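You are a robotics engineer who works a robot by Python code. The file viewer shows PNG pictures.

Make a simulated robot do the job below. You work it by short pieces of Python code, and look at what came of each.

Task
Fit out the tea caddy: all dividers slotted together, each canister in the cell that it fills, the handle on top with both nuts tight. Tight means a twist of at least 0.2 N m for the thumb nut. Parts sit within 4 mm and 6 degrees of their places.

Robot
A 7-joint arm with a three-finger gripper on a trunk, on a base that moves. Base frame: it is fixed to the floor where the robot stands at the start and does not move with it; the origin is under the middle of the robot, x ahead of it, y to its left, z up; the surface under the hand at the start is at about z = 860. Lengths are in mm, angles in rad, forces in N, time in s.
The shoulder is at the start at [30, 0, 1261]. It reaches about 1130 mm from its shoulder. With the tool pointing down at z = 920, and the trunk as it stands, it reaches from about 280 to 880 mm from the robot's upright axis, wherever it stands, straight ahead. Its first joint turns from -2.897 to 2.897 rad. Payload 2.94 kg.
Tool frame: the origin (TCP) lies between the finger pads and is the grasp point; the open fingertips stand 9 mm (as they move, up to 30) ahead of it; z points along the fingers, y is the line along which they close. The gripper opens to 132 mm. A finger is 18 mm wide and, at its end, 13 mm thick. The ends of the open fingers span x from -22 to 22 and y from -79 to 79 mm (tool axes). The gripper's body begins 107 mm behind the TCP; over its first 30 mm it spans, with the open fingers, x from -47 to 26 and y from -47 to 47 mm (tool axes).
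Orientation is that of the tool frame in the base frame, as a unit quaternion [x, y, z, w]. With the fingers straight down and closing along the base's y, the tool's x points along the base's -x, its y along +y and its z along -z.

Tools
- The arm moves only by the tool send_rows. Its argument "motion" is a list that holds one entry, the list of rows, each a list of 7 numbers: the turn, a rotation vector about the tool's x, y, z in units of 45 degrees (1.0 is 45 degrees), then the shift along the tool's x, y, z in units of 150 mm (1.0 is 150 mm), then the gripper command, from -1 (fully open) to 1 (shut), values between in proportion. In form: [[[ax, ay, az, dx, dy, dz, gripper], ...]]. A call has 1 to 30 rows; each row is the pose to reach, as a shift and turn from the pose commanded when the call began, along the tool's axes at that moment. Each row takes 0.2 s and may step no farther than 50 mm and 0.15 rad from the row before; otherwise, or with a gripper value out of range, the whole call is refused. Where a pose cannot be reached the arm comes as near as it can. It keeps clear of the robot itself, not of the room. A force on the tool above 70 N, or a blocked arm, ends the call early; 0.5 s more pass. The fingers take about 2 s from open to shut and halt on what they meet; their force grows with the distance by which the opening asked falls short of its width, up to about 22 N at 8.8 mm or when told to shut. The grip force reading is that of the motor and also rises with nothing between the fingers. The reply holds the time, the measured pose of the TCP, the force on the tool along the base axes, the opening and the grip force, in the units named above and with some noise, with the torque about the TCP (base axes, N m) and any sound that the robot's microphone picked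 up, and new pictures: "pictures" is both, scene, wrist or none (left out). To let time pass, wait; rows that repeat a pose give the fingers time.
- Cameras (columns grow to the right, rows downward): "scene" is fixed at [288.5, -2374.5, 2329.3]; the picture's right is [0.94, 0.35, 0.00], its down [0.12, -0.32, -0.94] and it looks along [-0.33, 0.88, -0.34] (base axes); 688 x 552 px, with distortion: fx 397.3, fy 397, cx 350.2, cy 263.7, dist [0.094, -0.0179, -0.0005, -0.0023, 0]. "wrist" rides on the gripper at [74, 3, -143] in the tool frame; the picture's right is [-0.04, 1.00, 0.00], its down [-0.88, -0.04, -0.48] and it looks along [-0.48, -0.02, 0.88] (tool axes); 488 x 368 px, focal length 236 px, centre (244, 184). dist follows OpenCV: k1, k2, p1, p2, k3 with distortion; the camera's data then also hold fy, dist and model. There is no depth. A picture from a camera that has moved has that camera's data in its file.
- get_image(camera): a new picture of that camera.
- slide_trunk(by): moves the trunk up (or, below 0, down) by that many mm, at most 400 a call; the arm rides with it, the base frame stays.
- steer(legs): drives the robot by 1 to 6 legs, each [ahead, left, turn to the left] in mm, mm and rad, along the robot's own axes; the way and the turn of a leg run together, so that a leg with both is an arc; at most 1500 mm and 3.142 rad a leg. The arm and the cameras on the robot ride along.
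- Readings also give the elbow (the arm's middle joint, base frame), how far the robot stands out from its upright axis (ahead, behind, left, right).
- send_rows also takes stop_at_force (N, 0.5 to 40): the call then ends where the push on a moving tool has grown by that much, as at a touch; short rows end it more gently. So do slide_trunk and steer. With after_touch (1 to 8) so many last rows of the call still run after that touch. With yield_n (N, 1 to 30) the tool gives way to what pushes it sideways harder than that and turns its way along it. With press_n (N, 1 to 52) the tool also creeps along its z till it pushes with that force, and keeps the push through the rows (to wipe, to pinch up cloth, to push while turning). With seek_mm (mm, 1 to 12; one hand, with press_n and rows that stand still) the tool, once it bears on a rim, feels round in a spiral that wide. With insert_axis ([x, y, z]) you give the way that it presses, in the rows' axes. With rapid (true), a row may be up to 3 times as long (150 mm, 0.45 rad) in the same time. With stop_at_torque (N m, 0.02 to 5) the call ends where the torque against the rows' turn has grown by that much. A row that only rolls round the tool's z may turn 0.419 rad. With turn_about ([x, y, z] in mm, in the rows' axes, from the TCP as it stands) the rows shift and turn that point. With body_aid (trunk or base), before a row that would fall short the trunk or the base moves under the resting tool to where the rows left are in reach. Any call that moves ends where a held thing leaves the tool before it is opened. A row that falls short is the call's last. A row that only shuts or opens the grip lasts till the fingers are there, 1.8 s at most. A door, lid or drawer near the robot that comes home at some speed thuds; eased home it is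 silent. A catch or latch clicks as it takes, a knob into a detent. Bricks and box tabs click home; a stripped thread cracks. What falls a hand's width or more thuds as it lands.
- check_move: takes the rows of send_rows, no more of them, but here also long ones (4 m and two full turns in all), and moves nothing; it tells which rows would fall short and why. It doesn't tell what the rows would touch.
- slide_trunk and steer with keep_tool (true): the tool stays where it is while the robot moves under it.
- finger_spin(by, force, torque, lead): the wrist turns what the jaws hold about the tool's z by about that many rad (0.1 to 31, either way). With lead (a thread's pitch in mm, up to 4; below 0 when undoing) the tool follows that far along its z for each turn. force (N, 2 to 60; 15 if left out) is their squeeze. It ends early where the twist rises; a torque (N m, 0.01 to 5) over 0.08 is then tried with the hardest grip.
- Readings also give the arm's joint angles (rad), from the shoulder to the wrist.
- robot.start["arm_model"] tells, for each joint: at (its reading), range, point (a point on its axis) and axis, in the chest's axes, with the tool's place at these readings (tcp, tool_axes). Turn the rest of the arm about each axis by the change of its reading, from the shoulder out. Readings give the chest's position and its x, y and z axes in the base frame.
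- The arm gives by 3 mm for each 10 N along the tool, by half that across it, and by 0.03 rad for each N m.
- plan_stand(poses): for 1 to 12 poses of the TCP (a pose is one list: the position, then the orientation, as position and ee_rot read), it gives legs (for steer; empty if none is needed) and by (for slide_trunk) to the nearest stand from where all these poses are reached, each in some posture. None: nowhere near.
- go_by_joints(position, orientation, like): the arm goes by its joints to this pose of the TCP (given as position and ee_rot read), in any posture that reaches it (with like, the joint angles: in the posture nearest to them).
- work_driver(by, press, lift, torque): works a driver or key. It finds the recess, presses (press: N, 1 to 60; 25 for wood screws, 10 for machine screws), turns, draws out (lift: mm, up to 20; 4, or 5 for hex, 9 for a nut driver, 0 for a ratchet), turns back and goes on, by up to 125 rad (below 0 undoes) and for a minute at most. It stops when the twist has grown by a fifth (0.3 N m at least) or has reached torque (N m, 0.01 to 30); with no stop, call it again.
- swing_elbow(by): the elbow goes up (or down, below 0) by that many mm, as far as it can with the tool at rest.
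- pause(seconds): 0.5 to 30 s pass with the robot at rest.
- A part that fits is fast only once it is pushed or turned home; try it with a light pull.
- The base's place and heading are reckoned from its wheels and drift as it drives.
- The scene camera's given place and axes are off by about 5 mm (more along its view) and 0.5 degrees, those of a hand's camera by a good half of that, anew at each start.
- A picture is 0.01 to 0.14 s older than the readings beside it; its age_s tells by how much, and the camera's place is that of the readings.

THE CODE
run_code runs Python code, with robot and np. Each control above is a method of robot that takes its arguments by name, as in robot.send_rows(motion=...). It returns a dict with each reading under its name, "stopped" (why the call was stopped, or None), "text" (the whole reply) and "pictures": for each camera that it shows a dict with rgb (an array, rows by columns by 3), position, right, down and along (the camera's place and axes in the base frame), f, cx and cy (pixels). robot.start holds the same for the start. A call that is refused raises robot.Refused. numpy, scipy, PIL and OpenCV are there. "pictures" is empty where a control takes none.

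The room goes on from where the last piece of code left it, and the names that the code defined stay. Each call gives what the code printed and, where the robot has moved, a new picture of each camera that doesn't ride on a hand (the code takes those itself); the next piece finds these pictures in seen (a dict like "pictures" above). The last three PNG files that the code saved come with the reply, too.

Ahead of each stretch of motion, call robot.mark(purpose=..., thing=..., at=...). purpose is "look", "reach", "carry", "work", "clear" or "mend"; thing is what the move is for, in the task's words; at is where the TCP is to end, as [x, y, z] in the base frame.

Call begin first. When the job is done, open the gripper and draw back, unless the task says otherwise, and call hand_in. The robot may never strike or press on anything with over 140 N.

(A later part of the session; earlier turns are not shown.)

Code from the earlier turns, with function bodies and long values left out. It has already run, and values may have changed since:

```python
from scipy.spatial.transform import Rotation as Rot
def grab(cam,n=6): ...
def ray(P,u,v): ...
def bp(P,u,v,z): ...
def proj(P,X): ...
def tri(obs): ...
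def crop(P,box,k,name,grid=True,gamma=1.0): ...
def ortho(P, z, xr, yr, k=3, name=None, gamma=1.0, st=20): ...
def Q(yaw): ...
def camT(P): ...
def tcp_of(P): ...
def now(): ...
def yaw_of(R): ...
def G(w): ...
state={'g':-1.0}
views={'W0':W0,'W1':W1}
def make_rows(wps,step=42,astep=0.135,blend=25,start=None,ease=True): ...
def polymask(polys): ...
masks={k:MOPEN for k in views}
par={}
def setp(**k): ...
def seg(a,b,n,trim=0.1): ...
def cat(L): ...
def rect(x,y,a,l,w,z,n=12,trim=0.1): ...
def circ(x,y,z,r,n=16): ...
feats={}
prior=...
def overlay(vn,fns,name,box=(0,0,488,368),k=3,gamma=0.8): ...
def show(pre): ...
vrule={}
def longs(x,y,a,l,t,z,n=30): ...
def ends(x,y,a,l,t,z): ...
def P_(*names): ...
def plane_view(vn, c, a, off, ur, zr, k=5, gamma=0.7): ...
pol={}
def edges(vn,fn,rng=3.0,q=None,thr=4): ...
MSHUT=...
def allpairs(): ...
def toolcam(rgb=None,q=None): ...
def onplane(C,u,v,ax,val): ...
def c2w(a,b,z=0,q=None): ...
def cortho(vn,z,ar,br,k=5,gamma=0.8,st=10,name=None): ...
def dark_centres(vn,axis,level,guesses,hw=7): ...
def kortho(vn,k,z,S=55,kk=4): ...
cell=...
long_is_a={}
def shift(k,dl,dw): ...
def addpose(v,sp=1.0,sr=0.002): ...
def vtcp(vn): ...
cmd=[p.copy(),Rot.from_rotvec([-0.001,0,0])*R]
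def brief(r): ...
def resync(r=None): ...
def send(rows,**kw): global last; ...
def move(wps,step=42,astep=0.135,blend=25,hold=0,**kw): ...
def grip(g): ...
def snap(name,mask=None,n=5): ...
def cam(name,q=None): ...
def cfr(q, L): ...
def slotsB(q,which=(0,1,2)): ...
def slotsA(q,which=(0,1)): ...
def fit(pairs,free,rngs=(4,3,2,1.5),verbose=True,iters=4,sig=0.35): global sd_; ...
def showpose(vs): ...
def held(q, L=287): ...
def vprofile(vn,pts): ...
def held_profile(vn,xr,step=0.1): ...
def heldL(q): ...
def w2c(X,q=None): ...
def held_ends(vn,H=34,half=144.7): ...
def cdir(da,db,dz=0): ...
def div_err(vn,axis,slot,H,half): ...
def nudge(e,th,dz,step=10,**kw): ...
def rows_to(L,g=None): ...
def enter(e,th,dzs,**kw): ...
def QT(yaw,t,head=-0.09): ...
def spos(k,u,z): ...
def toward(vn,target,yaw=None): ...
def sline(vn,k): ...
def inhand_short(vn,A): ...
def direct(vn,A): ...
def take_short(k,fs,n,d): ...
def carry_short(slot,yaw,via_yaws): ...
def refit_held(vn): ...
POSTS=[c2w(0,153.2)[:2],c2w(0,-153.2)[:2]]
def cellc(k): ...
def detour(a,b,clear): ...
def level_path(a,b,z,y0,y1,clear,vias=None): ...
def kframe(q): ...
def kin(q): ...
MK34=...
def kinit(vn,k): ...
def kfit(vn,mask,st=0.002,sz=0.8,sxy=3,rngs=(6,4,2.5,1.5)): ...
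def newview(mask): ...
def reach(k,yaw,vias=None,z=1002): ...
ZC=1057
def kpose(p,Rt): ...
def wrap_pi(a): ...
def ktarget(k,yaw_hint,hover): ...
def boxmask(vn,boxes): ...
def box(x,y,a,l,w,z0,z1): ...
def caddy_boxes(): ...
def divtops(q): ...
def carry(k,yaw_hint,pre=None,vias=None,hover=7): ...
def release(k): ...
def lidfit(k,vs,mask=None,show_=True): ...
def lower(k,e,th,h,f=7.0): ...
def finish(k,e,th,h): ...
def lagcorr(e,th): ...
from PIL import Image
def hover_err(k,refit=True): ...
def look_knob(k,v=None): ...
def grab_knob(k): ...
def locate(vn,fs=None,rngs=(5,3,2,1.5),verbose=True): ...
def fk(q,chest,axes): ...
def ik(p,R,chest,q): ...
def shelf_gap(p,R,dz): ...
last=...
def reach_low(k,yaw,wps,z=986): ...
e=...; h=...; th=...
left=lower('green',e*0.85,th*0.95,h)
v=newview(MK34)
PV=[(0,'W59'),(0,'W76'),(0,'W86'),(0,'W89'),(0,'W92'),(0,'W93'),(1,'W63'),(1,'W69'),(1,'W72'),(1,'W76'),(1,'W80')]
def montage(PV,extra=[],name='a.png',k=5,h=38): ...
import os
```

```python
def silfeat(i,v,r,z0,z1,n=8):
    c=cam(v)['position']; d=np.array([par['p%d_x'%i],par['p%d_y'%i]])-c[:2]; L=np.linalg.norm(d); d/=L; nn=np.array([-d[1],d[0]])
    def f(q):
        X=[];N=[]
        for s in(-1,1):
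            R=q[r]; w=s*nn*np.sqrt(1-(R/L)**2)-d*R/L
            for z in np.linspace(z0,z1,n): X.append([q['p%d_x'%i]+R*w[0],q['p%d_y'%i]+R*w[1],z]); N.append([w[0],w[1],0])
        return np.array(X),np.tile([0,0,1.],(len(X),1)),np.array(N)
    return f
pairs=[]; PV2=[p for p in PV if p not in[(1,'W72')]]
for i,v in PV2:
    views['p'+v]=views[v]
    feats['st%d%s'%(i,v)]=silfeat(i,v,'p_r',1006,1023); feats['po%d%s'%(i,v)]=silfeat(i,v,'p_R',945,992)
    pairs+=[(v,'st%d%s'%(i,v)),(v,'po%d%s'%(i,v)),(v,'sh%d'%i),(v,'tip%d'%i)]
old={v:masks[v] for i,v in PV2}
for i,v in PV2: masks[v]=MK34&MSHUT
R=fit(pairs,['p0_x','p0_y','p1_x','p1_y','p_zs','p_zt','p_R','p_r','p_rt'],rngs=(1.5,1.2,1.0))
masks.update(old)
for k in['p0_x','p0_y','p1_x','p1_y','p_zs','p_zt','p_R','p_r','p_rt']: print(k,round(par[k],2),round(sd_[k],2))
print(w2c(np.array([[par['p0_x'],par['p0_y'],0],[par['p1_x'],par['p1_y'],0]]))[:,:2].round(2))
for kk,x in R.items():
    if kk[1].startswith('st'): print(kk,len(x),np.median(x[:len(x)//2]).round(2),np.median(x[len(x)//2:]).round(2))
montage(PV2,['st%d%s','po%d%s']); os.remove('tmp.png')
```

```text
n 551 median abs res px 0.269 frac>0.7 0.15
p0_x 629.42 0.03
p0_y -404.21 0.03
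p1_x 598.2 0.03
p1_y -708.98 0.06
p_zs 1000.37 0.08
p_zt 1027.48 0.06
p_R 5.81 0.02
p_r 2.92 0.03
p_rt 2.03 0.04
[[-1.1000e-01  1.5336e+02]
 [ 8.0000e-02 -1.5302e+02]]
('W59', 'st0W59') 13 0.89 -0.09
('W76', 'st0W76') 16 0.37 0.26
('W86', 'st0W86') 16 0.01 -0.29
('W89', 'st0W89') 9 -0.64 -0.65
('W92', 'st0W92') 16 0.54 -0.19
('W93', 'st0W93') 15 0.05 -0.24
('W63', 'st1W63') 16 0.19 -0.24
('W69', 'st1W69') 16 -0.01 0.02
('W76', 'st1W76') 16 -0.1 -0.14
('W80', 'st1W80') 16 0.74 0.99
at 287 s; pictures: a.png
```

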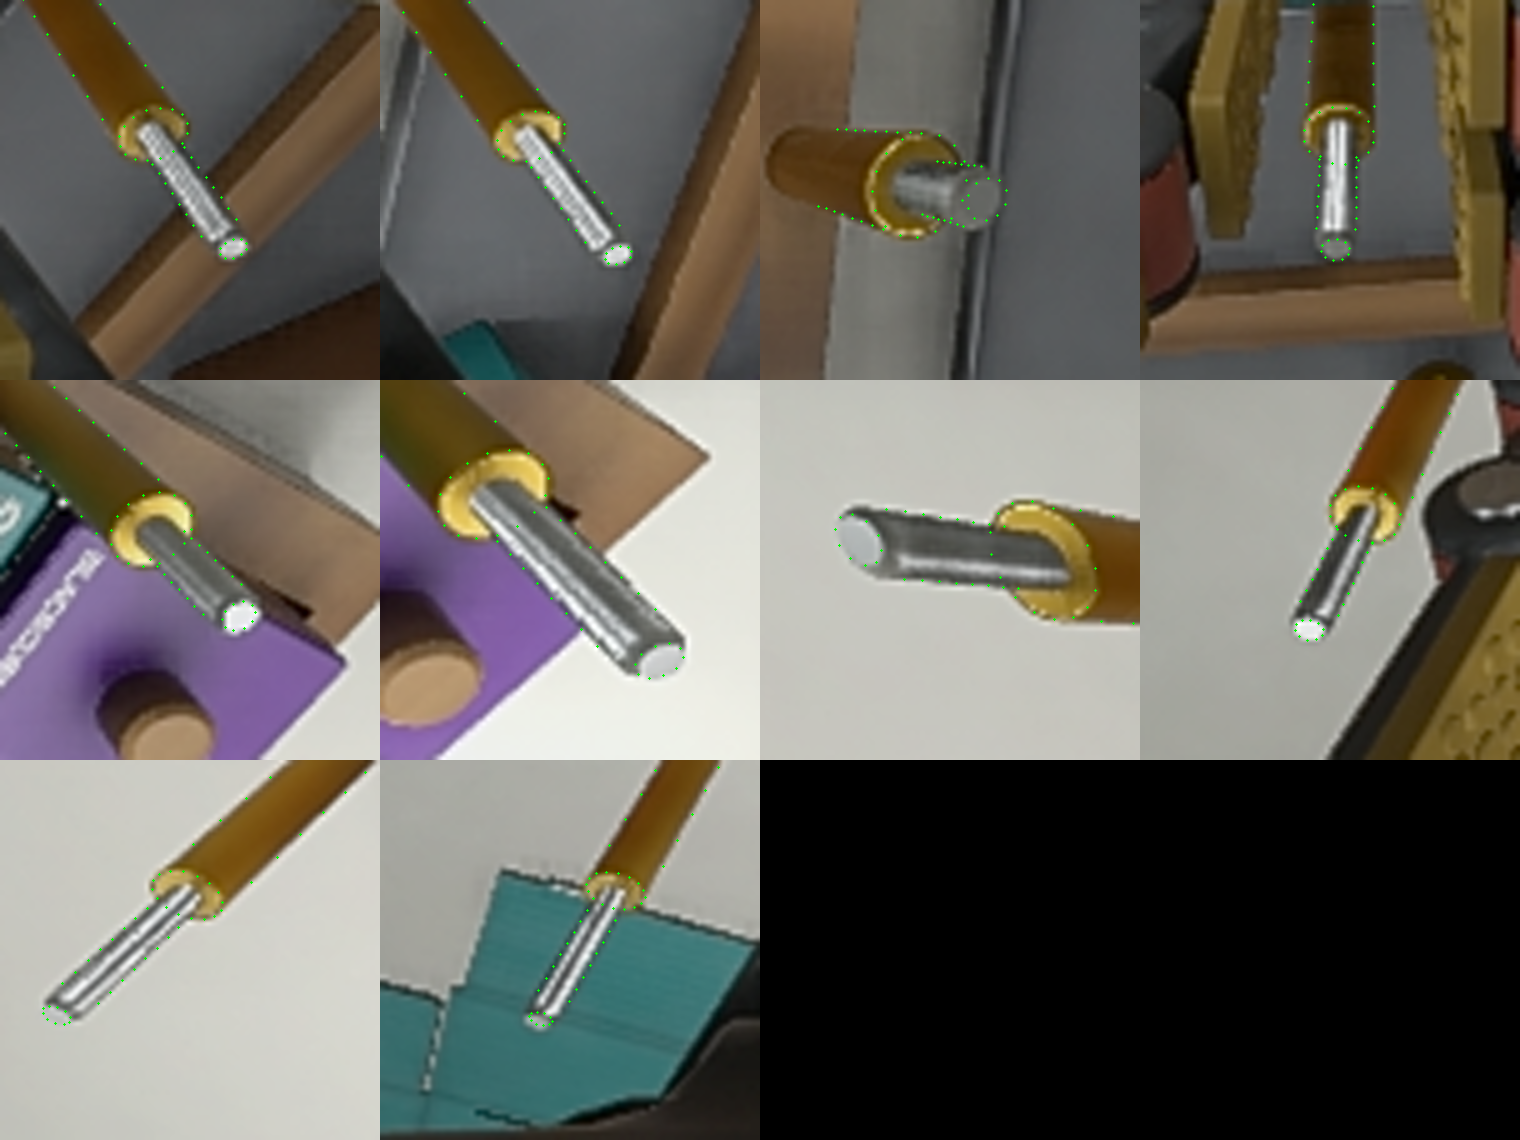

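```python
import matplotlib
```

```text
Traceback (most recent call last):
  File "code115", line 1, in <module>
    import matplotlib
ModuleNotFoundError: No module named 'matplotlib'
at 287 s; pictures: none, as the robot has not moved
```

```python
fr=np.arange(0.2,1.6,0.01); tot=np.zeros(len(fr))
for i,v in PV2+[(0,'W60'),(0,'W61')]:
    C=cam(v); c=C['position']; P=np.array([par['p%d_x'%i],par['p%d_y'%i]])
    uv=proj(C,np.array([[*P,1002],[*P,1026]])); x0,y0=np.floor(uv.min(0)-10).astype(int); x1,y1=np.ceil(uv.max(0)+10).astype(int)
    S=[]
    for yy in range(max(y0,0),min(y1,368)):
        for xx in range(max(x0,0),min(x1,488)):
            d=C['right']*(xx-C['cx'])/C['f']+C['down']*(yy-C['cy'])/C['f']+C['along']; o=c[:2]-P
            A=d[:2]@d[:2]; B=o@d[:2]; D=B*B-A*(o@o-3.0**2)
            if D<0: continue
            t=(-B-np.sqrt(D))/A; X=c+t*d; lat=(o[0]*d[1]-o[1]*d[0])/np.sqrt(A)
            if 1004<X[2]<1025 and abs(lat)<2.6: S.append((X[2],lat,C['rgb'][yy,xx].mean()))
    S=np.array(S)
    if len(S)<30: continue
    zz=(S[:,0]-1014)/10; B=np.c_[np.polynomial.chebyshev.chebvander(S[:,1]/2.6,7),zz,zz*zz,zz*S[:,1],zz*S[:,1]**2]
    r=S[:,2]-B@np.linalg.lstsq(B,S[:,2],rcond=None)[0]
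    pw=np.array([abs((r*np.exp(2j*np.pi*f*S[:,0])).sum())**2 for f in fr])/len(r)/r.var()
    tot+=pw; j=np.argsort(-pw); pk=[m for m in j if 0<m<len(fr)-1 and pw[m]>pw[m-1] and pw[m]>=pw[m+1]][:3]
    print(v,len(S),'px/mm %.2f'%(np.linalg.norm(uv[1]-uv[0])/24),[(round(1/fr[m],2),round(pw[m],1)) for m in pk])
pk=[m for m in np.argsort(-tot) if 0<m<len(fr)-1 and tot[m]>tot[m-1] and tot[m]>=tot[m+1]][:5]; print([(round(1/fr[m],2),round(tot[m],1)) for m in pk])
crop(views['W93'],(375,185,440,250),14,'a.png')
```

```text
W59 146 px/mm 1.03 [(np.float64(1.19), np.float64(8.3)), (np.float64(1.75), np.float64(3.8)), (np.float64(0.71), np.float64(2.4))]
W76 147 px/mm 1.09 [(np.float64(1.15), np.float64(9.5)), (np.float64(1.56), np.float64(5.4)), (np.float64(1.75), np.float64(2.8))]
W86 97 px/mm 0.51 [(np.float64(0.75), np.float64(3.6)), (np.float64(2.78), np.float64(3.5)), (np.float64(2.38), np.float64(2.8))]
W89 120 px/mm 0.84 [(np.float64(1.23), np.float64(5.7)), (np.float64(0.68), np.float64(2.6)), (np.float64(0.65), np.float64(2.3))]
W92 154 px/mm 0.91 [(np.float64(0.76), np.float64(4.8)), (np.float64(0.71), np.float64(2.8)), (np.float64(0.85), np.float64(2.8))]
W93 399 px/mm 1.73 [(np.float64(0.8), np.float64(2.2)), (np.float64(0.87), np.float64(1.7)), (np.float64(0.74), np.float64(1.5))]
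W63 310 px/mm 1.37 [(np.float64(0.81), np.float64(4.7)), (np.float64(0.78), np.float64(4.3)), (np.float64(0.85), np.float64(2.7))]
W69 135 px/mm 0.94 [(np.float64(0.66), np.float64(5.1)), (np.float64(1.16), np.float64(3.8)), (np.float64(0.78), np.float64(3.1))]
W76 179 px/mm 1.31 [(np.float64(1.01), np.float64(9.4)), (np.float64(1.09), np.float64(5.9)), (np.float64(0.88), np.float64(5.0))]
W80 125 px/mm 1.09 [(np.float64(1.01), np.float64(4.4)), (np.float64(2.5), np.float64(3.4)), (np.float64(1.15), np.float64(3.2))]
W60 281 px/mm 1.63 [(np.float64(0.73), np.float64(6.1)), (np.float64(0.79), np.float64(3.9)), (np.float64(0.98), np.float64(2.8))]
W61 544 px/mm 2.28 [(np.float64(1.0), np.float64(19.1)), (np.float64(1.45), np.float64(2.7)), (np.float64(0.64), np.float64(1.9))]
[(np.float64(1.0), np.float64(43.5)), (np.float64(1.16), np.float64(23.2)), (np.float64(0.74), np.float64(20.8)), (np.float64(0.78), np.float64(20.5)), (np.float64(1.1), np.float64(17.9))]
at 287 s; pictures: a.png
```

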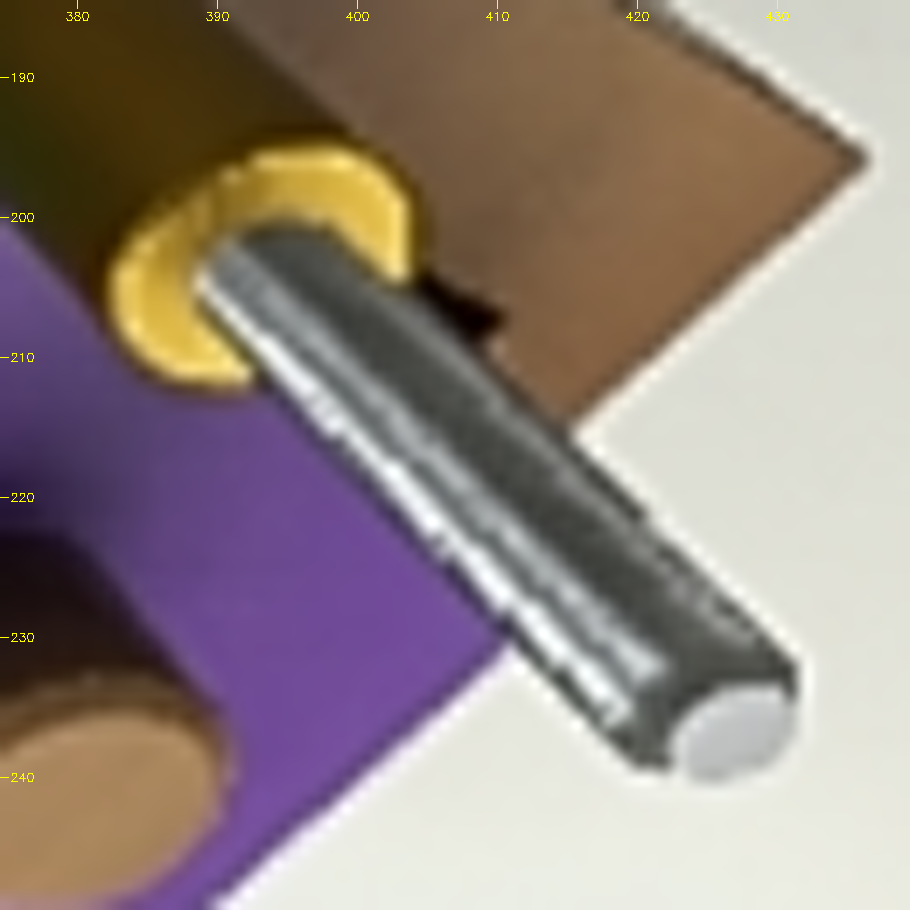

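```python
HV=['W86','W89','W90','W91','W84','W76','W77','W64','W74']
old={v:masks[v] for v in HV}
for v in HV:
    B=[box(par[k+'_x'],par[k+'_y'],par[k+'_a'],par[k+'_l']+4,par[k+'_w']+4,865,946) for k in cell if int(v[1:])<={'orange':65,'black':68,'blue':71,'red':75,'brown':78,'pink':82,'purple':85,'teal':88,'green':91}.get(k,0)]
    masks[v]=MK34|MSHUT|boxmask(v,B+caddy_boxes()[:2])
R=fit([(v,f) for v in HV for f in('handle','hholes')],['h_x','h_y','h_a','h_z','h_w','h_l','h_d','h_r'],rngs=(2.5,1.5,1.2)); masks.update(old)
print({k:round(par[k],3) for k in['h_x','h_y','h_a','h_z','h_w','h_l','h_d','h_r']})
p=cmd[0].copy(); y=state['yaw']; yh=par['h_a']; T=np.array([par['h_x'],par['h_y'],902])-[1.8,1.2,0]
robot.mark(purpose='reach',thing='handle',at=[round(T[0]),round(T[1]),898])
move([([p[0],p[1],1000],y),([568,-345,1000],y+0.3,G(42)),([T[0]-25,T[1]-10,950],yh),([T[0],T[1],925],yh),(T,yh)],step=40,astep=0.14,blend=18)
state['yaw']=yh
v=newview(MK34); overlay(v,['handle','hholes'],'a.png')
```

```text
n 284 median abs res px 0.141 frac>0.7 0.0
{'h_x': 764.341, 'h_y': -249.874, 'h_a': -0.075, 'h_z': 875.926, 'h_w': 23.85, 'h_l': 332.091, 'h_d': 306.424, 'h_r': 3.764}
t 290.0 tcp [ 764.8 -249.9  904.6] -cmd [2.3 1.2 2.6] yaw -0.0793 zax [ 0.0007 -0.0051] rot-cmd [-0.0051 -0.0007 -0.0045] F [0.1, 0.1, -0.9] T [-0.02, -0.01, 0.01] w 42.1 gf 0.0 stopped None
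at 290 s; pictures: scene, a.png
```

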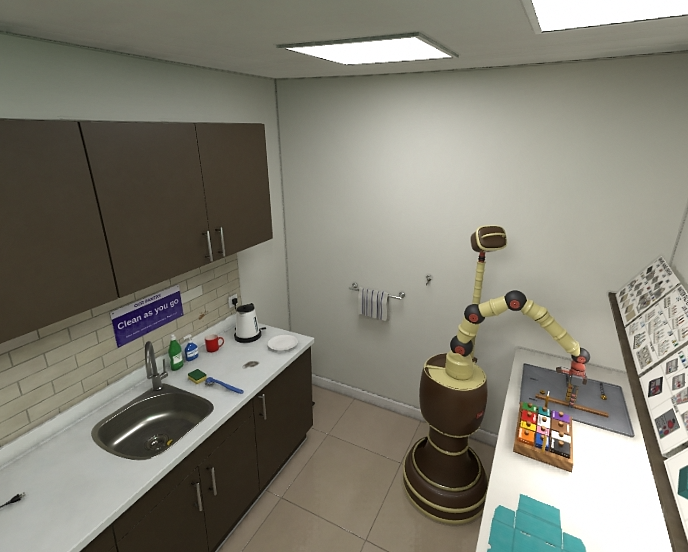

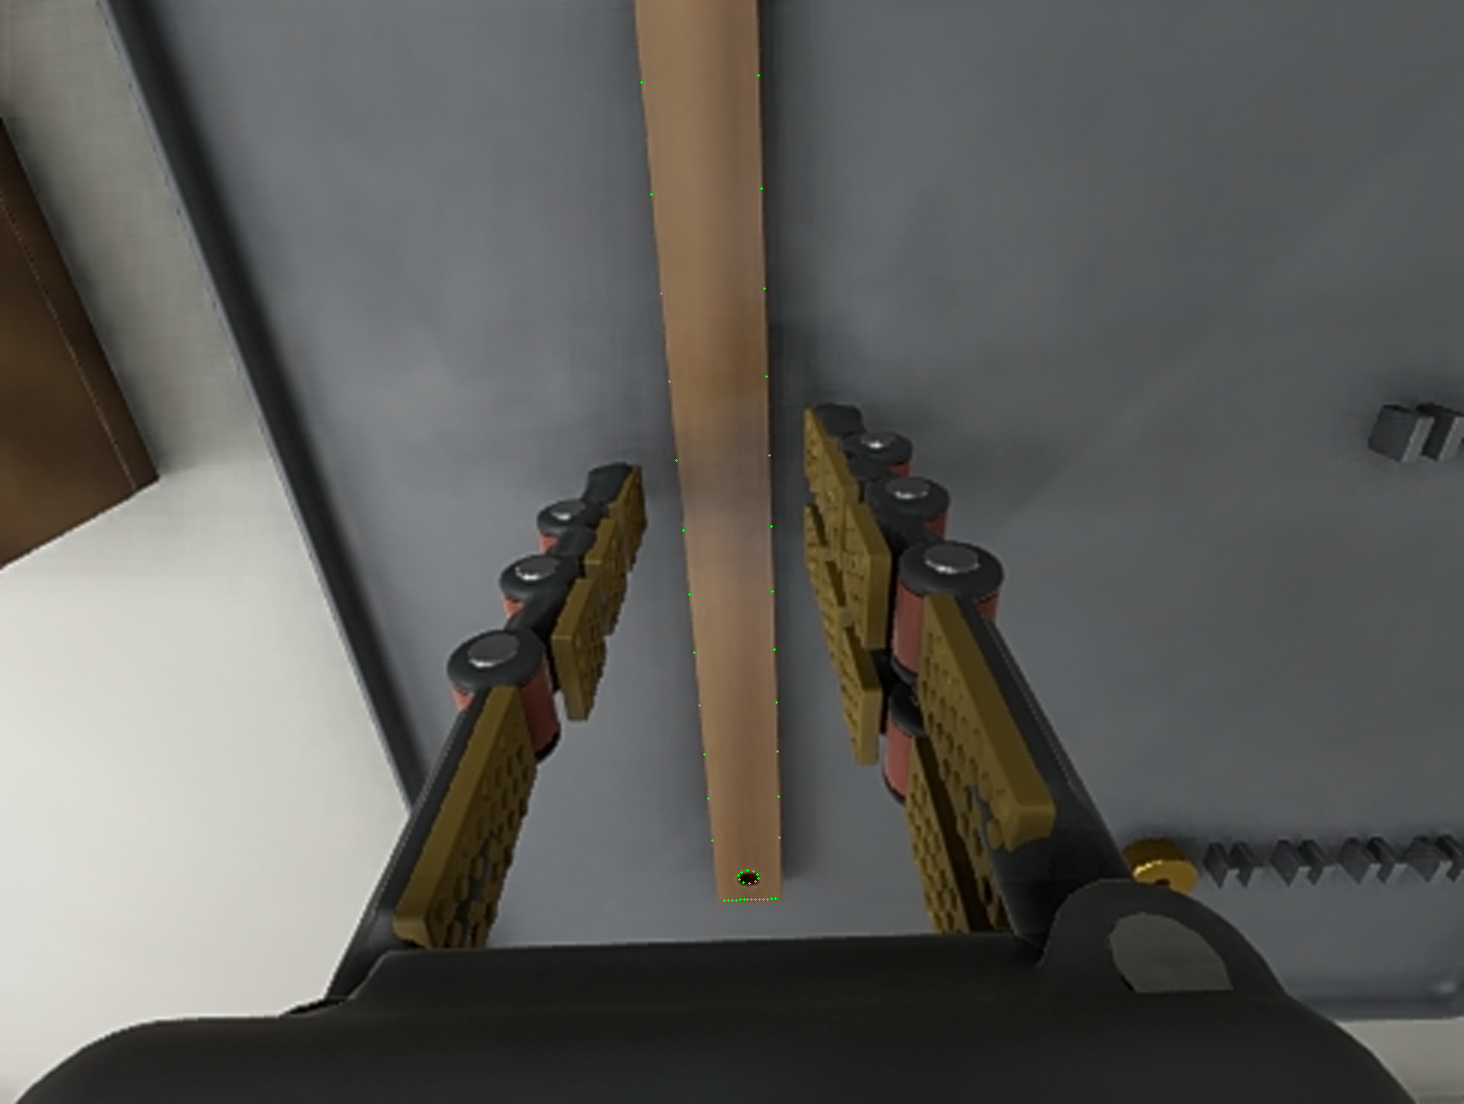

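```python
def qframe(q): return Rot.from_euler('ZYX',[q['q_a'],q['qp_a'],q['qr_a']]),np.array([q['q_x'],q['q_y'],q['q_z']])
def _qin(q,which):
    R,c=qframe(q)
    if which=='e':
        xs=np.linspace(-160,130,50); L=[]
        X=np.r_[np.c_[xs,0*xs+q['h_w']/2,0*xs],np.c_[xs,0*xs-q['h_w']/2,0*xs],np.c_[np.full(8,-q['h_l']/2),np.linspace(-8,8,8),np.zeros(8)]]
        T=np.r_[np.tile([1.,0,0],(100,1)),np.tile([0,1.,0],(8,1))]; N=np.r_[np.tile([0,1.,0],(50,1)),np.tile([0,-1.,0],(50,1)),np.tile([-1.,0,0],(8,1))]
    else:
        X,T=circ(-q['h_d']/2,0,0,q['h_r'],16); N=np.c_[T[:,1],-T[:,0],0*T[:,0]]
    return R.apply(X)+c,R.apply(T),R.apply(N)
feats['qe']=lambda q:_qin(q,'e'); feats['qh']=lambda q:_qin(q,'h')
def qinit(v):
    p,Rt=vtcp(v); c=Rt.inv().apply(np.array([par['h_x'],par['h_y'],par['h_z']])-p); R=Rt.inv()*Q(par['h_a']); a=R.as_euler('ZYX')
    setp(q_x=c[0],q_y=c[1],q_z=c[2],q_a=a[0],qp_a=a[1],qr_a=a[2])
def qfit(v,mask,sz=0.5,sp=0.002,sxy=2,rngs=(3,2,1.2)):
    masks['T:'+v]=mask
    for n,s in(('q_x',sxy),('q_y',sxy),('q_z',sz),('q_a',0.02),('qp_a',sp)): prior[n]=(par[n],s)
    R=fit([('T:'+v,'qe'),('T:'+v,'qh')],['q_x','q_y','q_z','q_a','qp_a'],rngs=rngs,verbose=False); a=np.concatenate(list(R.values()))
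    print('handle in tool: x %.2f y %.2f z %.2f a %.4f pitch %.4f | n %d res %.2f out %.2f'%(par['q_x'],par['q_y'],par['q_z'],par['q_a'],par['qp_a'],len(a),np.median(abs(a)),(abs(a)>0.8).mean()))
qinit(v); print({k:round(par[k],3) for k in('q_x','q_y','q_z','q_a','qp_a')}); qfit(v,MK34&MSHUT)
dz=par['q_z']-22.0; print('down',dz)
if 3<dz<9:
    g0=state['g']; d=[0,0,0,0,0,float(dz/150)]
    send([d+[g0],d+[G(32)],d+[1.0],d+[1.0],d+[1.0],d+[1.0]])
    v=newview(MSHUT); par['q_z']-=dz; qfit(v,MSHUT); overlay('T:'+v,['qe','qh'],'a.png')
```

```text
{'q_x': -0.098, 'q_y': 0.288, 'q_z': 29.075, 'q_a': -0.004, 'qp_a': 0.001}
handle in tool: x -1.36 y 0.43 z 29.06 a -0.0037 pitch 0.0007 | n 114 res 0.12 out 0.00
down 7.062395513191177
t 292.1 tcp [ 765.1 -250.2  895.7] -cmd [2.6 0.9 0.8] yaw -0.0790 zax [-0.0008 -0.0044] rot-cmd [-0.0044  0.0008 -0.0042] F [0.0, 0.7, -0.4] T [0.02, -0.16, -0.03] w 23.9 gf 22.1 stopped None
    ['mean force: [0.02, 0.16, 0.62]']
handle in tool: x -2.47 y -0.04 z 21.38 a -0.0025 pitch 0.0004 | n 82 res 0.15 out 0.00
at 292 s; pictures: scene, a.png
```

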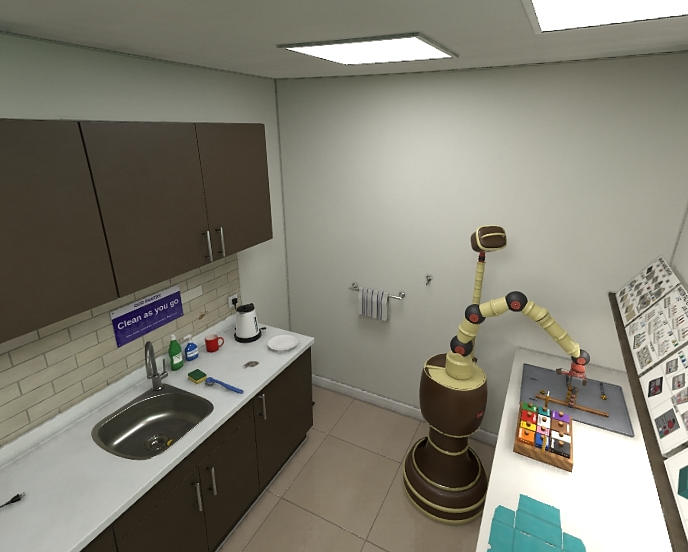

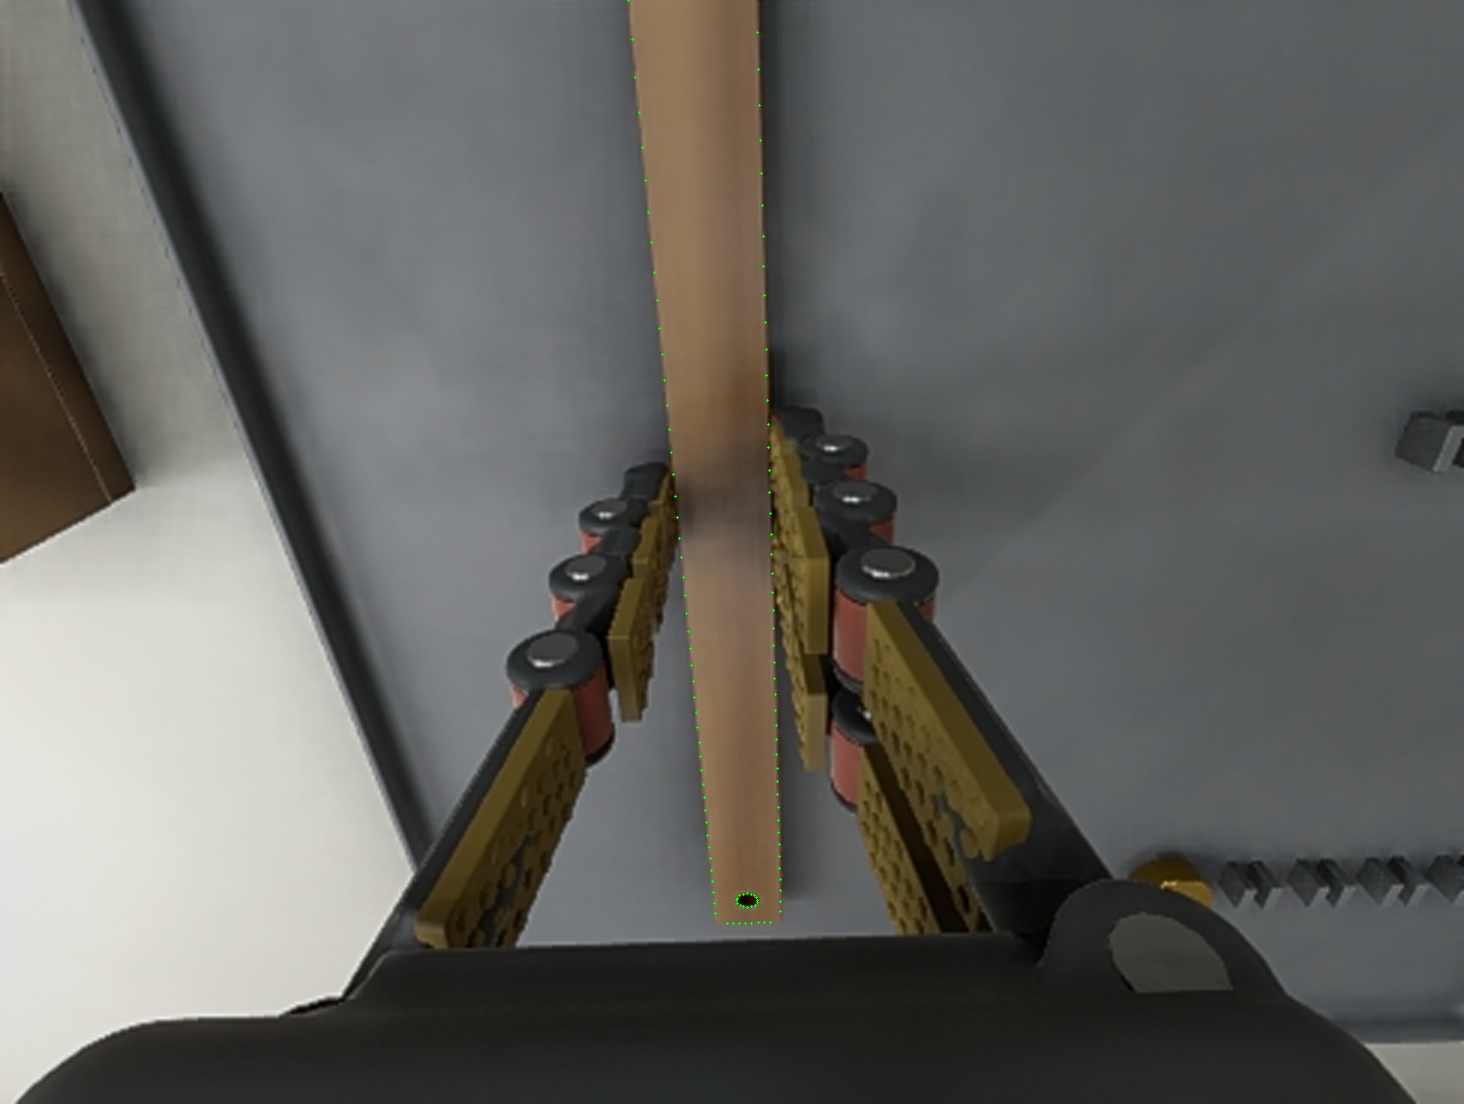

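```python
L=[now() for i in range(20)]; Pn=np.array([l[0] for l in L]); print(Pn.mean(0).round(2),Pn.std(0).round(2))
Rm=Rot.concatenate([l[1] for l in L]).mean(); print(Rm.apply([0,0,1]).round(4), np.std([(l[1]*Rm.inv()).as_rotvec() for l in L],0).round(4))
print('W94',vtcp('W94')[0].round(2),'W95',vtcp('W95')[0].round(2))
c=Rm.inv().apply(np.array([par['h_x'],par['h_y'],par['h_z']])-Pn.mean(0)); print('world model in tool',c.round(2),(Rm.inv()*Q(par['h_a'])).as_euler('ZYX').round(4))
for z in(19.5,20.5,21.5):
    par['q_z']=z; par['q_x']=-2.47+1.4*(21.38-z); qfit('W95',MSHUT,sz=0.01,sp=0.0005)
```

```text
[ 764.98 -250.78  895.38] [0. 0. 0.]
[-8.0e-04 -4.4e-03 -1.0e+00] [0. 0. 0.]
W94 [ 764.2 -250.   905. ] W95 [ 764.98 -250.78  895.38]
world model in tool [ 0.7   0.94 19.45] [-0.0042 -0.0005 -0.0045]
handle in tool: x 0.18 y 0.06 z 19.50 a -0.0026 pitch 0.0003 | n 84 res 0.13 out 0.00
handle in tool: x -1.24 y 0.02 z 20.50 a -0.0024 pitch 0.0003 | n 83 res 0.14 out 0.00
handle in tool: x -2.65 y -0.05 z 21.50 a -0.0026 pitch 0.0003 | n 82 res 0.15 out 0.00
at 292 s; pictures: none, as the robot has not moved
```

```python
setp(q_x=0.2,q_y=0.05,q_z=19.5,q_a=-0.0026,qp_a=0.0003,qr_a=-0.004); HT=10.6
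PA=[np.array([par['p%d_x'%i],par['p%d_y'%i],par['p_zt']]) for i in(0,1)]
def holes(p,Rt):
    R,c=qframe(par); return [p+Rt.apply(R.apply([s*par['h_d']/2,0,HT])+c) for s in(1,-1)]
def handle_err(refit=True,sp=0.002):
    v=newview(MSHUT)
    if refit:
        masks['T:'+v]=MSHUT
        for n,s in(('q_x',0.3),('q_y',1),('q_a',0.02),('qp_a',sp),('q_z',0.15)): prior[n]=(par[n],s)
        R=fit([('T:'+v,'qe'),('T:'+v,'qh')],['q_x','q_y','q_z','q_a','qp_a'],rngs=(2,1.5,1.0),verbose=False); a=np.concatenate(list(R.values()))
        print('handle in tool: x %.2f y %.2f z %.2f a %.4f pitch %.4f | n %d res %.2f out %.2f'%(par['q_x'],par['q_y'],par['q_z'],par['q_a'],par['qp_a'],len(a),np.median(abs(a)),(abs(a)>0.8).mean()))
    p,Rt=vtcp(v); R,c=qframe(par); hb=np.concatenate([rect(0,0,0,par['h_l'],par['h_w']+2,z,2,0)[0] for z in(0,HT)])
    masks[v]=MSHUT|boxmask(v,caddy_boxes()+[p+Rt.apply(R.apply(hb)+c)])
    ks=addpose(v,1.5,0.0012); prior[ks[2]]=(0,0.7)
    fit([(v,'cout')],ks,rngs=(3,2,1.2)); showpose([v])
    p,Rt=vtcp(v); H=holes(p,Rt); E=[w2c(PA[i])[0]-w2c(H[i])[0] for i in(0,1)]
    e=(E[0]+E[1])[:2]/2; th=-(E[0][0]-E[1][0])/par['h_d']
    print('post0 - hole',E[0].round(2),'post1 - hole',E[1].round(2),'need',e.round(2),'dyaw %.4f'%th,'tcp-cmd',(p-cmd[0]).round(1))
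    overlay(v,['cout','tip0','tip1',p+Rt.apply(np.concatenate([feats[f](par)[0] for f in('qe','qh')]))],'a.png')
    return e,th,-(E[0][2]+E[1][2])/2,E
yt=par['c_a']-np.pi/2+par['q_a']*1
H=holes(np.zeros(3),Q(yt)); print(H, np.arctan2(*(H[0]-H[1])[[1,0]]), np.arctan2(*(PA[0]-PA[1])[[1,0]]))
yt+=np.arctan2(*(PA[0]-PA[1])[[1,0]])-np.arctan2(*(H[0]-H[1])[[1,0]]); H=holes(np.zeros(3),Q(yt))
T=(PA[0]+PA[1])/2-(H[0]+H[1])/2+[0,0,6]; print(T,yt)
robot.mark(purpose='carry',thing='handle',at=[round(T[0]),round(T[1]),1030])
T=T-[1.3,1.3,0]; p=cmd[0].copy(); y=state['yaw']
move([(p+[0,0,35],y),([745,-330,1074],-0.8),([T[0]+10,T[1]+18,1074],yt+0.004),(T,yt+0.004)],step=36,astep=0.11,blend=20)
state['yaw']=yt
e,th,h,E=handle_err()
```

```text
[array([ 15.81991906, 152.59732401, -30.0539511 ]), array([ -15.59342719, -152.21241649,  -30.14587835])] 1.4681000201570453 1.4687242371985818
[ 613.69817727 -556.78640311 1063.57526581] -1.6754684163912115
t 296.0 tcp [ 612.7 -555.9 1062.8] -cmd [ 0.3  2.2 -0.8] yaw -1.6773 zax [0.0008 0.0005] rot-cmd [ 0.0005 -0.0008 -0.0058] F [0.3, 0.1, -0.2] T [-0.03, 0.0, -0.01] w 23.9 gf 22.1 stopped None
handle in tool: x 0.20 y 0.14 z 19.49 a -0.0029 pitch -0.0002 | n 84 res 0.17 out 0.01
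n 10 median abs res px 0.065 frac>0.7 0.0
W96 [ 0.5 -0.1  0.1] [ 0.     -0.0001  0.    ]
post0 - hole [ 0.54 -0.54 -5.38] post1 - hole [ 1.   -0.48 -5.28] need [ 0.77 -0.51] dyaw 0.0015 tcp-cmd [ 0.5  1.9 -0.7]
at 296 s; pictures: scene, a.png
```

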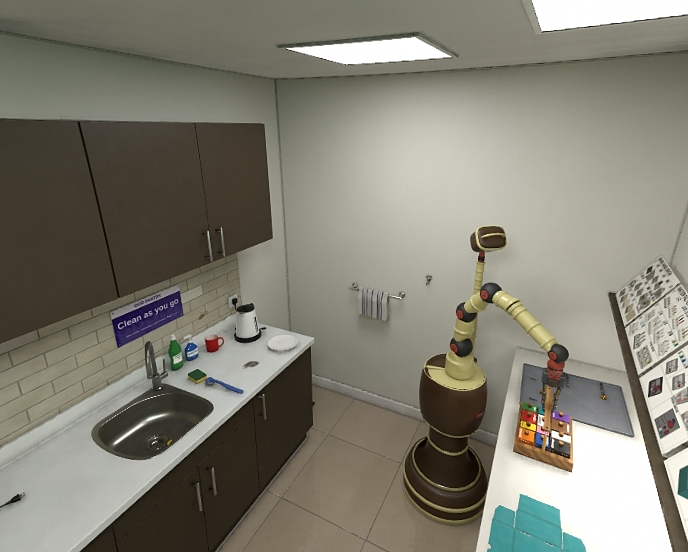

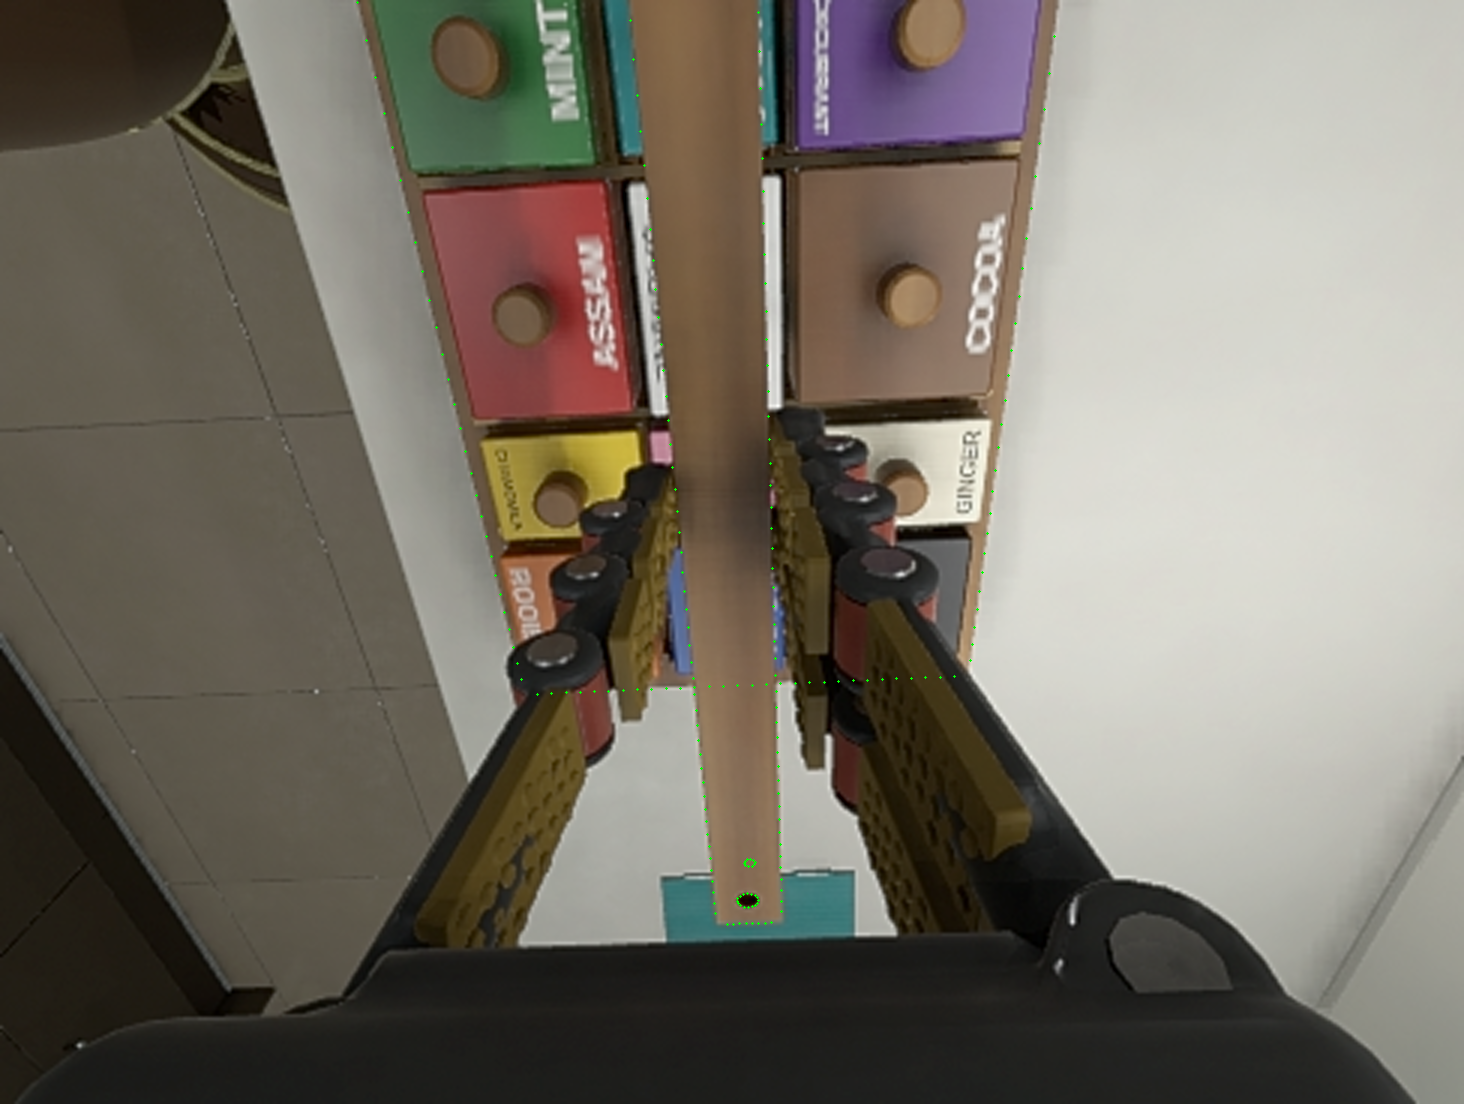

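```python
feats['coutD']=lambda q: rect(q['c_x'],q['c_y'],q['c_a'],q['c_ol'],q['c_ow'],q['c_z'],70,0.02)
if 'cout' in vrule: vrule['coutD']=vrule['cout']
if 'cout' in pol: pol['coutD']=pol['cout']
print('cout' in vrule, pol.get('cout'))
LK=['yellow','cream','red','brown','white','purple','green','orange','black','pink','blue','teal']
for k in LK:
    c=c2w(*cellc(k)); setp(**{'L%s_x'%k:c[0],'L%s_y'%k:c[1],'L%s_a'%k:par['c_a']+(0 if long_is_a[k] else np.pi/2),'L%s_z'%k:934.0})
    feats['L'+k]=lambda q,k=k: rect(q['L%s_x'%k],q['L%s_y'%k],q['L%s_a'%k],q[k+'_l']+q['gap'],q[k+'_w']+q['gap'],q['L%s_z'%k])
    feats['K'+k]=lambda q,k=k: circ(q['L%s_x'%k],q['L%s_y'%k],q['L%s_z'%k]+q['kh'],q['rknob'],24)
LV={'yellow':['W66','W69','W72','W76','W80','W83'],'cream':['W66','W69','W72','W86'],'red':['W80','W83','W89'],'brown':['W83','W86','W89'],'white':['W63','W80','W83','W86','W89'],'purple':['W89','W92','W93'],'orange':['W69','W72','W76','W80','W83'],'black':['W72','W76','W86'],'pink':['W86','W92','W93'],'blue':['W76','W80','W86'],'teal':['W92','W93'],'green':['W93']}
held_at={'W63':'cream','W66':'orange','W69':'black','W72':'blue','W76':'red','W80':'brown','W83':'pink','W86':'purple','W89':'teal','W92':'green'}
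old=dict(masks)
for v in set(sum(LV.values(),[])):
    B=caddy_boxes()[:2]
    if v in held_at:
        k=held_at[v]; c=c2w(*cellc(k)); B=B+[box(c[0],c[1],par['c_a']+(0 if long_is_a[k] else np.pi/2),par[k+'_l']+6,par[k+'_w']+6,922,985)]
    masks[v]=(MSHUT if v in held_at else MK34)|boxmask(v,B)
for k in LK:
    fr_=['L%s_%s'%(k,s) for s in'xyaz']; prior['L%s_z'%k]=(934,2)
    R=fit([(v,'L'+k) for v in LV[k]],fr_,rngs=(3,2,1.3),verbose=False); a=np.concatenate(list(R.values()))
    w=w2c(np.array([par[fr_[0]],par[fr_[1]],par[fr_[3]]]))[0]
    print(k,(w[:2]-cellc(k)).round(1),'ang %.3f'%(par[fr_[2]]-par['c_a']-(0 if long_is_a[k] else np.pi/2)),'z %.1f'%par[fr_[3]],'n',len(a),'res %.2f'%np.median(abs(a)))
masks.update(old)
def reloc(v,extra=[],ks_=['yellow','cream','red','brown','purple'],sp=1.5):
    masks[v]=MSHUT|boxmask(v,extra)
    ks=addpose(v,sp,0.0012); prior[ks[2]]=(0,0.7)
    fit([(v,'coutD')]+[(v,'L'+k) for k in ks_],ks,rngs=(2,1.5,1.0)); showpose([v])
def hbox(v):
    p,Rt=vtcp(v); R,c=qframe(par); hb=np.concatenate([rect(0,0,0,par['h_l'],par['h_w']+1,z,2,0)[0] for z in(0,HT)]); return p+Rt.apply(R.apply(hb)+c)
def herr(v):
    p,Rt=vtcp(v); H=holes(p,Rt); E=[w2c(PA[i])[0]-w2c(H[i])[0] for i in(0,1)]
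    e=(E[0]+E[1])[:2]/2; th=-(E[0][0]-E[1][0])/par['h_d']
    print('post0 - hole',E[0].round(2),'post1 - hole',E[1].round(2),'need',e.round(2),'dyaw %.4f'%th,'tcp-cmd',(p-cmd[0]).round(1))
    return e,th,-(E[0][2]+E[1][2])/2,E
reloc('W96',[hbox('W96')]); e,th,h,E=herr('W96'); overlay('W96',['cout']+['L'+k for k in LK],'a.png',(110,0,370,250),5)
```

```text
False None
yellow [2.3 0.4] ang 0.005 z 933.7 n 247 res 0.25
cream [ 1.5 -1.1] ang 0.002 z 933.7 n 180 res 0.11
red [0.7 0.4] ang 0.002 z 932.3 n 110 res 0.28
brown [0.8 0.9] ang -0.012 z 931.7 n 120 res 0.22
white [ 1.3 -0.9] ang -0.003 z 934.4 n 195 res 0.19
purple [ 1.4 -0.9] ang -0.009 z 932.6 n 85 res 0.25
green [-0.2 -1.6] ang -0.017 z 932.6 n 21 res 0.11
orange [-1.  -0.1] ang 0.003 z 934.1 n 222 res 0.32
black [ 0.6 -2.1] ang 0.000 z 932.2 n 101 res 0.18
pink [-0.4  0.5] ang 0.000 z 933.9 n 132 res 0.14
blue [0.1 0.8] ang 0.013 z 934.4 n 101 res 0.40
teal [0.4 0.8] ang 0.020 z 934.0 n 29 res 0.13
n 290 median abs res px 0.172 frac>0.7 0.09
W96 [ 0.7 -0.8  0.2] [0.0001 0.0006 0.0003]
post0 - hole [ 0.37  0.18 -5.48] post1 - hole [ 0.74  0.23 -5.38] need [0.56 0.21] dyaw 0.0012 tcp-cmd [ 0.6  1.1 -0.6]
at 296 s; pictures: a.png
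```

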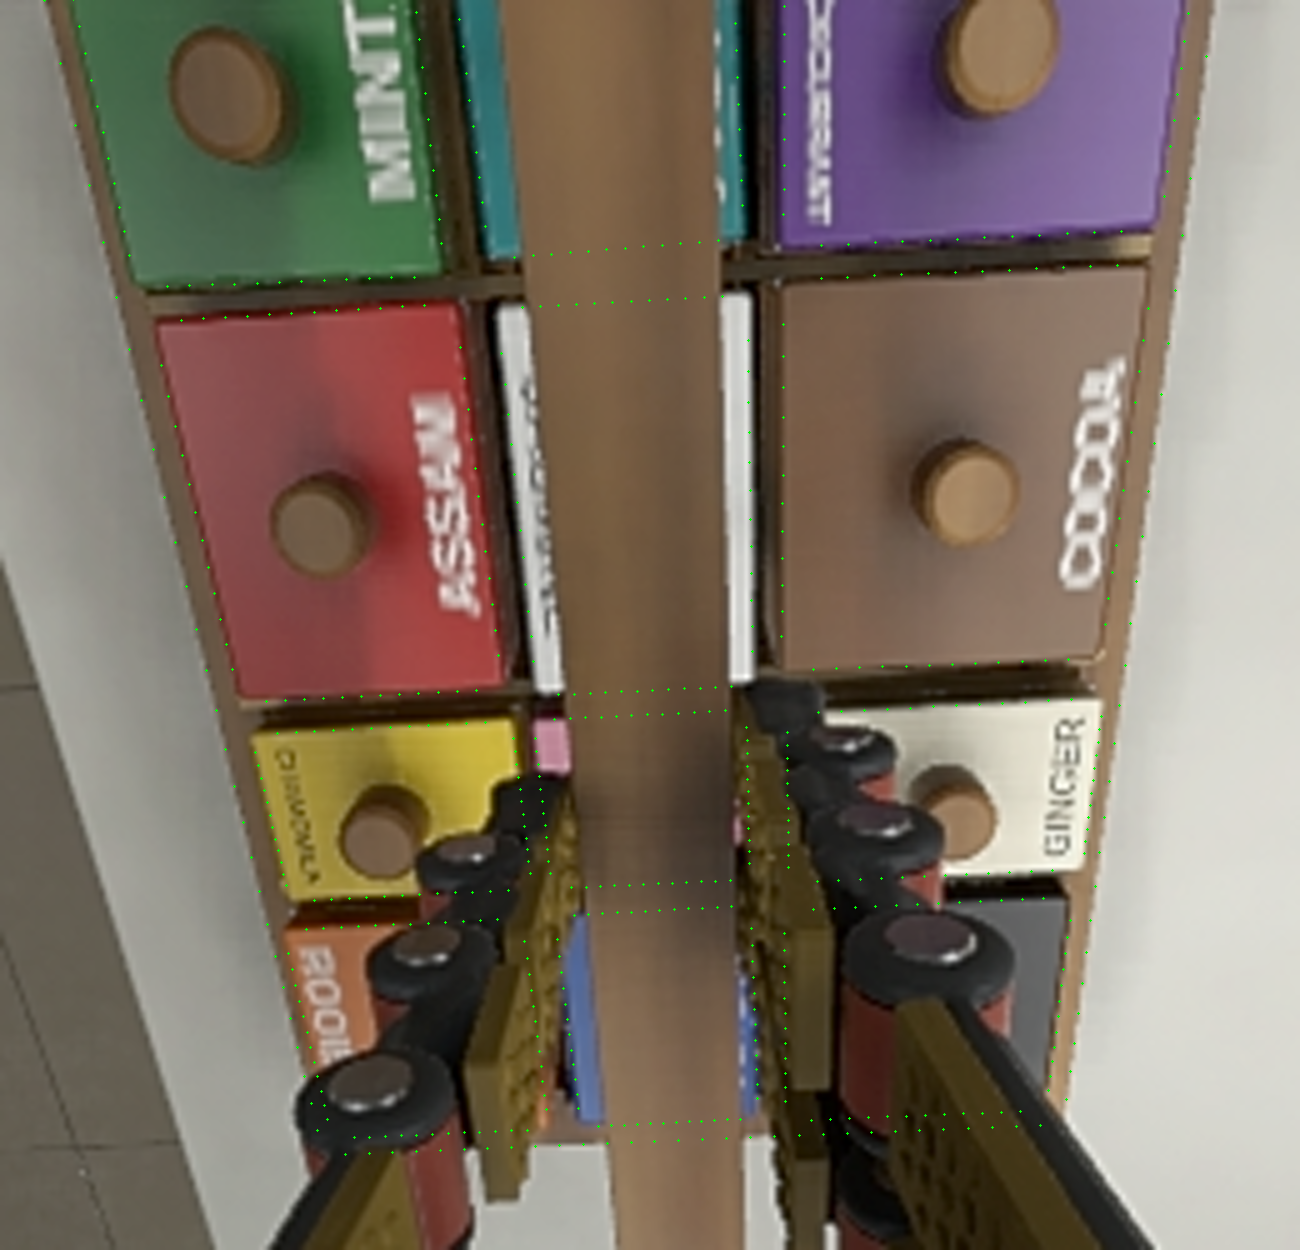

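```python
r=enter((0.3,0.1),0.0,[3,6,10.5],stop_at_force=3)
def hcheck():
    v=newview(MSHUT); masks['T:'+v]=MSHUT
    for n,s in(('q_x',0.3),('q_y',1),('q_a',0.02),('qp_a',0.02),('q_z',0.15)): prior[n]=(par[n],s)
    R=fit([('T:'+v,'qe'),('T:'+v,'qh')],['q_x','q_y','q_z','q_a','qp_a'],rngs=(3,2,1.0),verbose=False); a=np.concatenate(list(R.values()))
    print('handle in tool: x %.2f y %.2f z %.2f a %.4f pitch %.4f | n %d res %.2f out %.2f'%(par['q_x'],par['q_y'],par['q_z'],par['q_a'],par['qp_a'],len(a),np.median(abs(a)),(abs(a)>0.8).mean()))
    reloc(v,[hbox(v)]); overlay('T:'+v,['qe','qh'],'a.png'); crop(views[v],(220,270,280,320),12,'b.png'); return herr(v)
e,th,h,E=hcheck()
```

```text
t 297.0 tcp [ 613.1 -557.3 1053. ] -cmd [ 0.4  0.7 -0.1] yaw -1.6756 zax [0.0038 0.0007] rot-cmd [ 0.0007 -0.0038 -0.0041] F [1.6, 0.6, -0.4] T [0.03, -0.02, 0.02] w 23.9 gf 22.1 stopped None
handle in tool: x 0.25 y 0.12 z 19.50 a -0.0027 pitch -0.0007 | n 84 res 0.15 out 0.02
n 288 median abs res px 0.166 frac>0.7 0.08
W97 [-0.7  0.8  0.2] [ 0.0002  0.0013 -0.0005]
post0 - hole [1.2  0.61 4.25] post1 - hole [1.35 0.66 4.37] need [1.28 0.64] dyaw 0.0005 tcp-cmd [-0.5  0.7  0.2]
at 297 s; pictures: scene, a.png, b.png
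```

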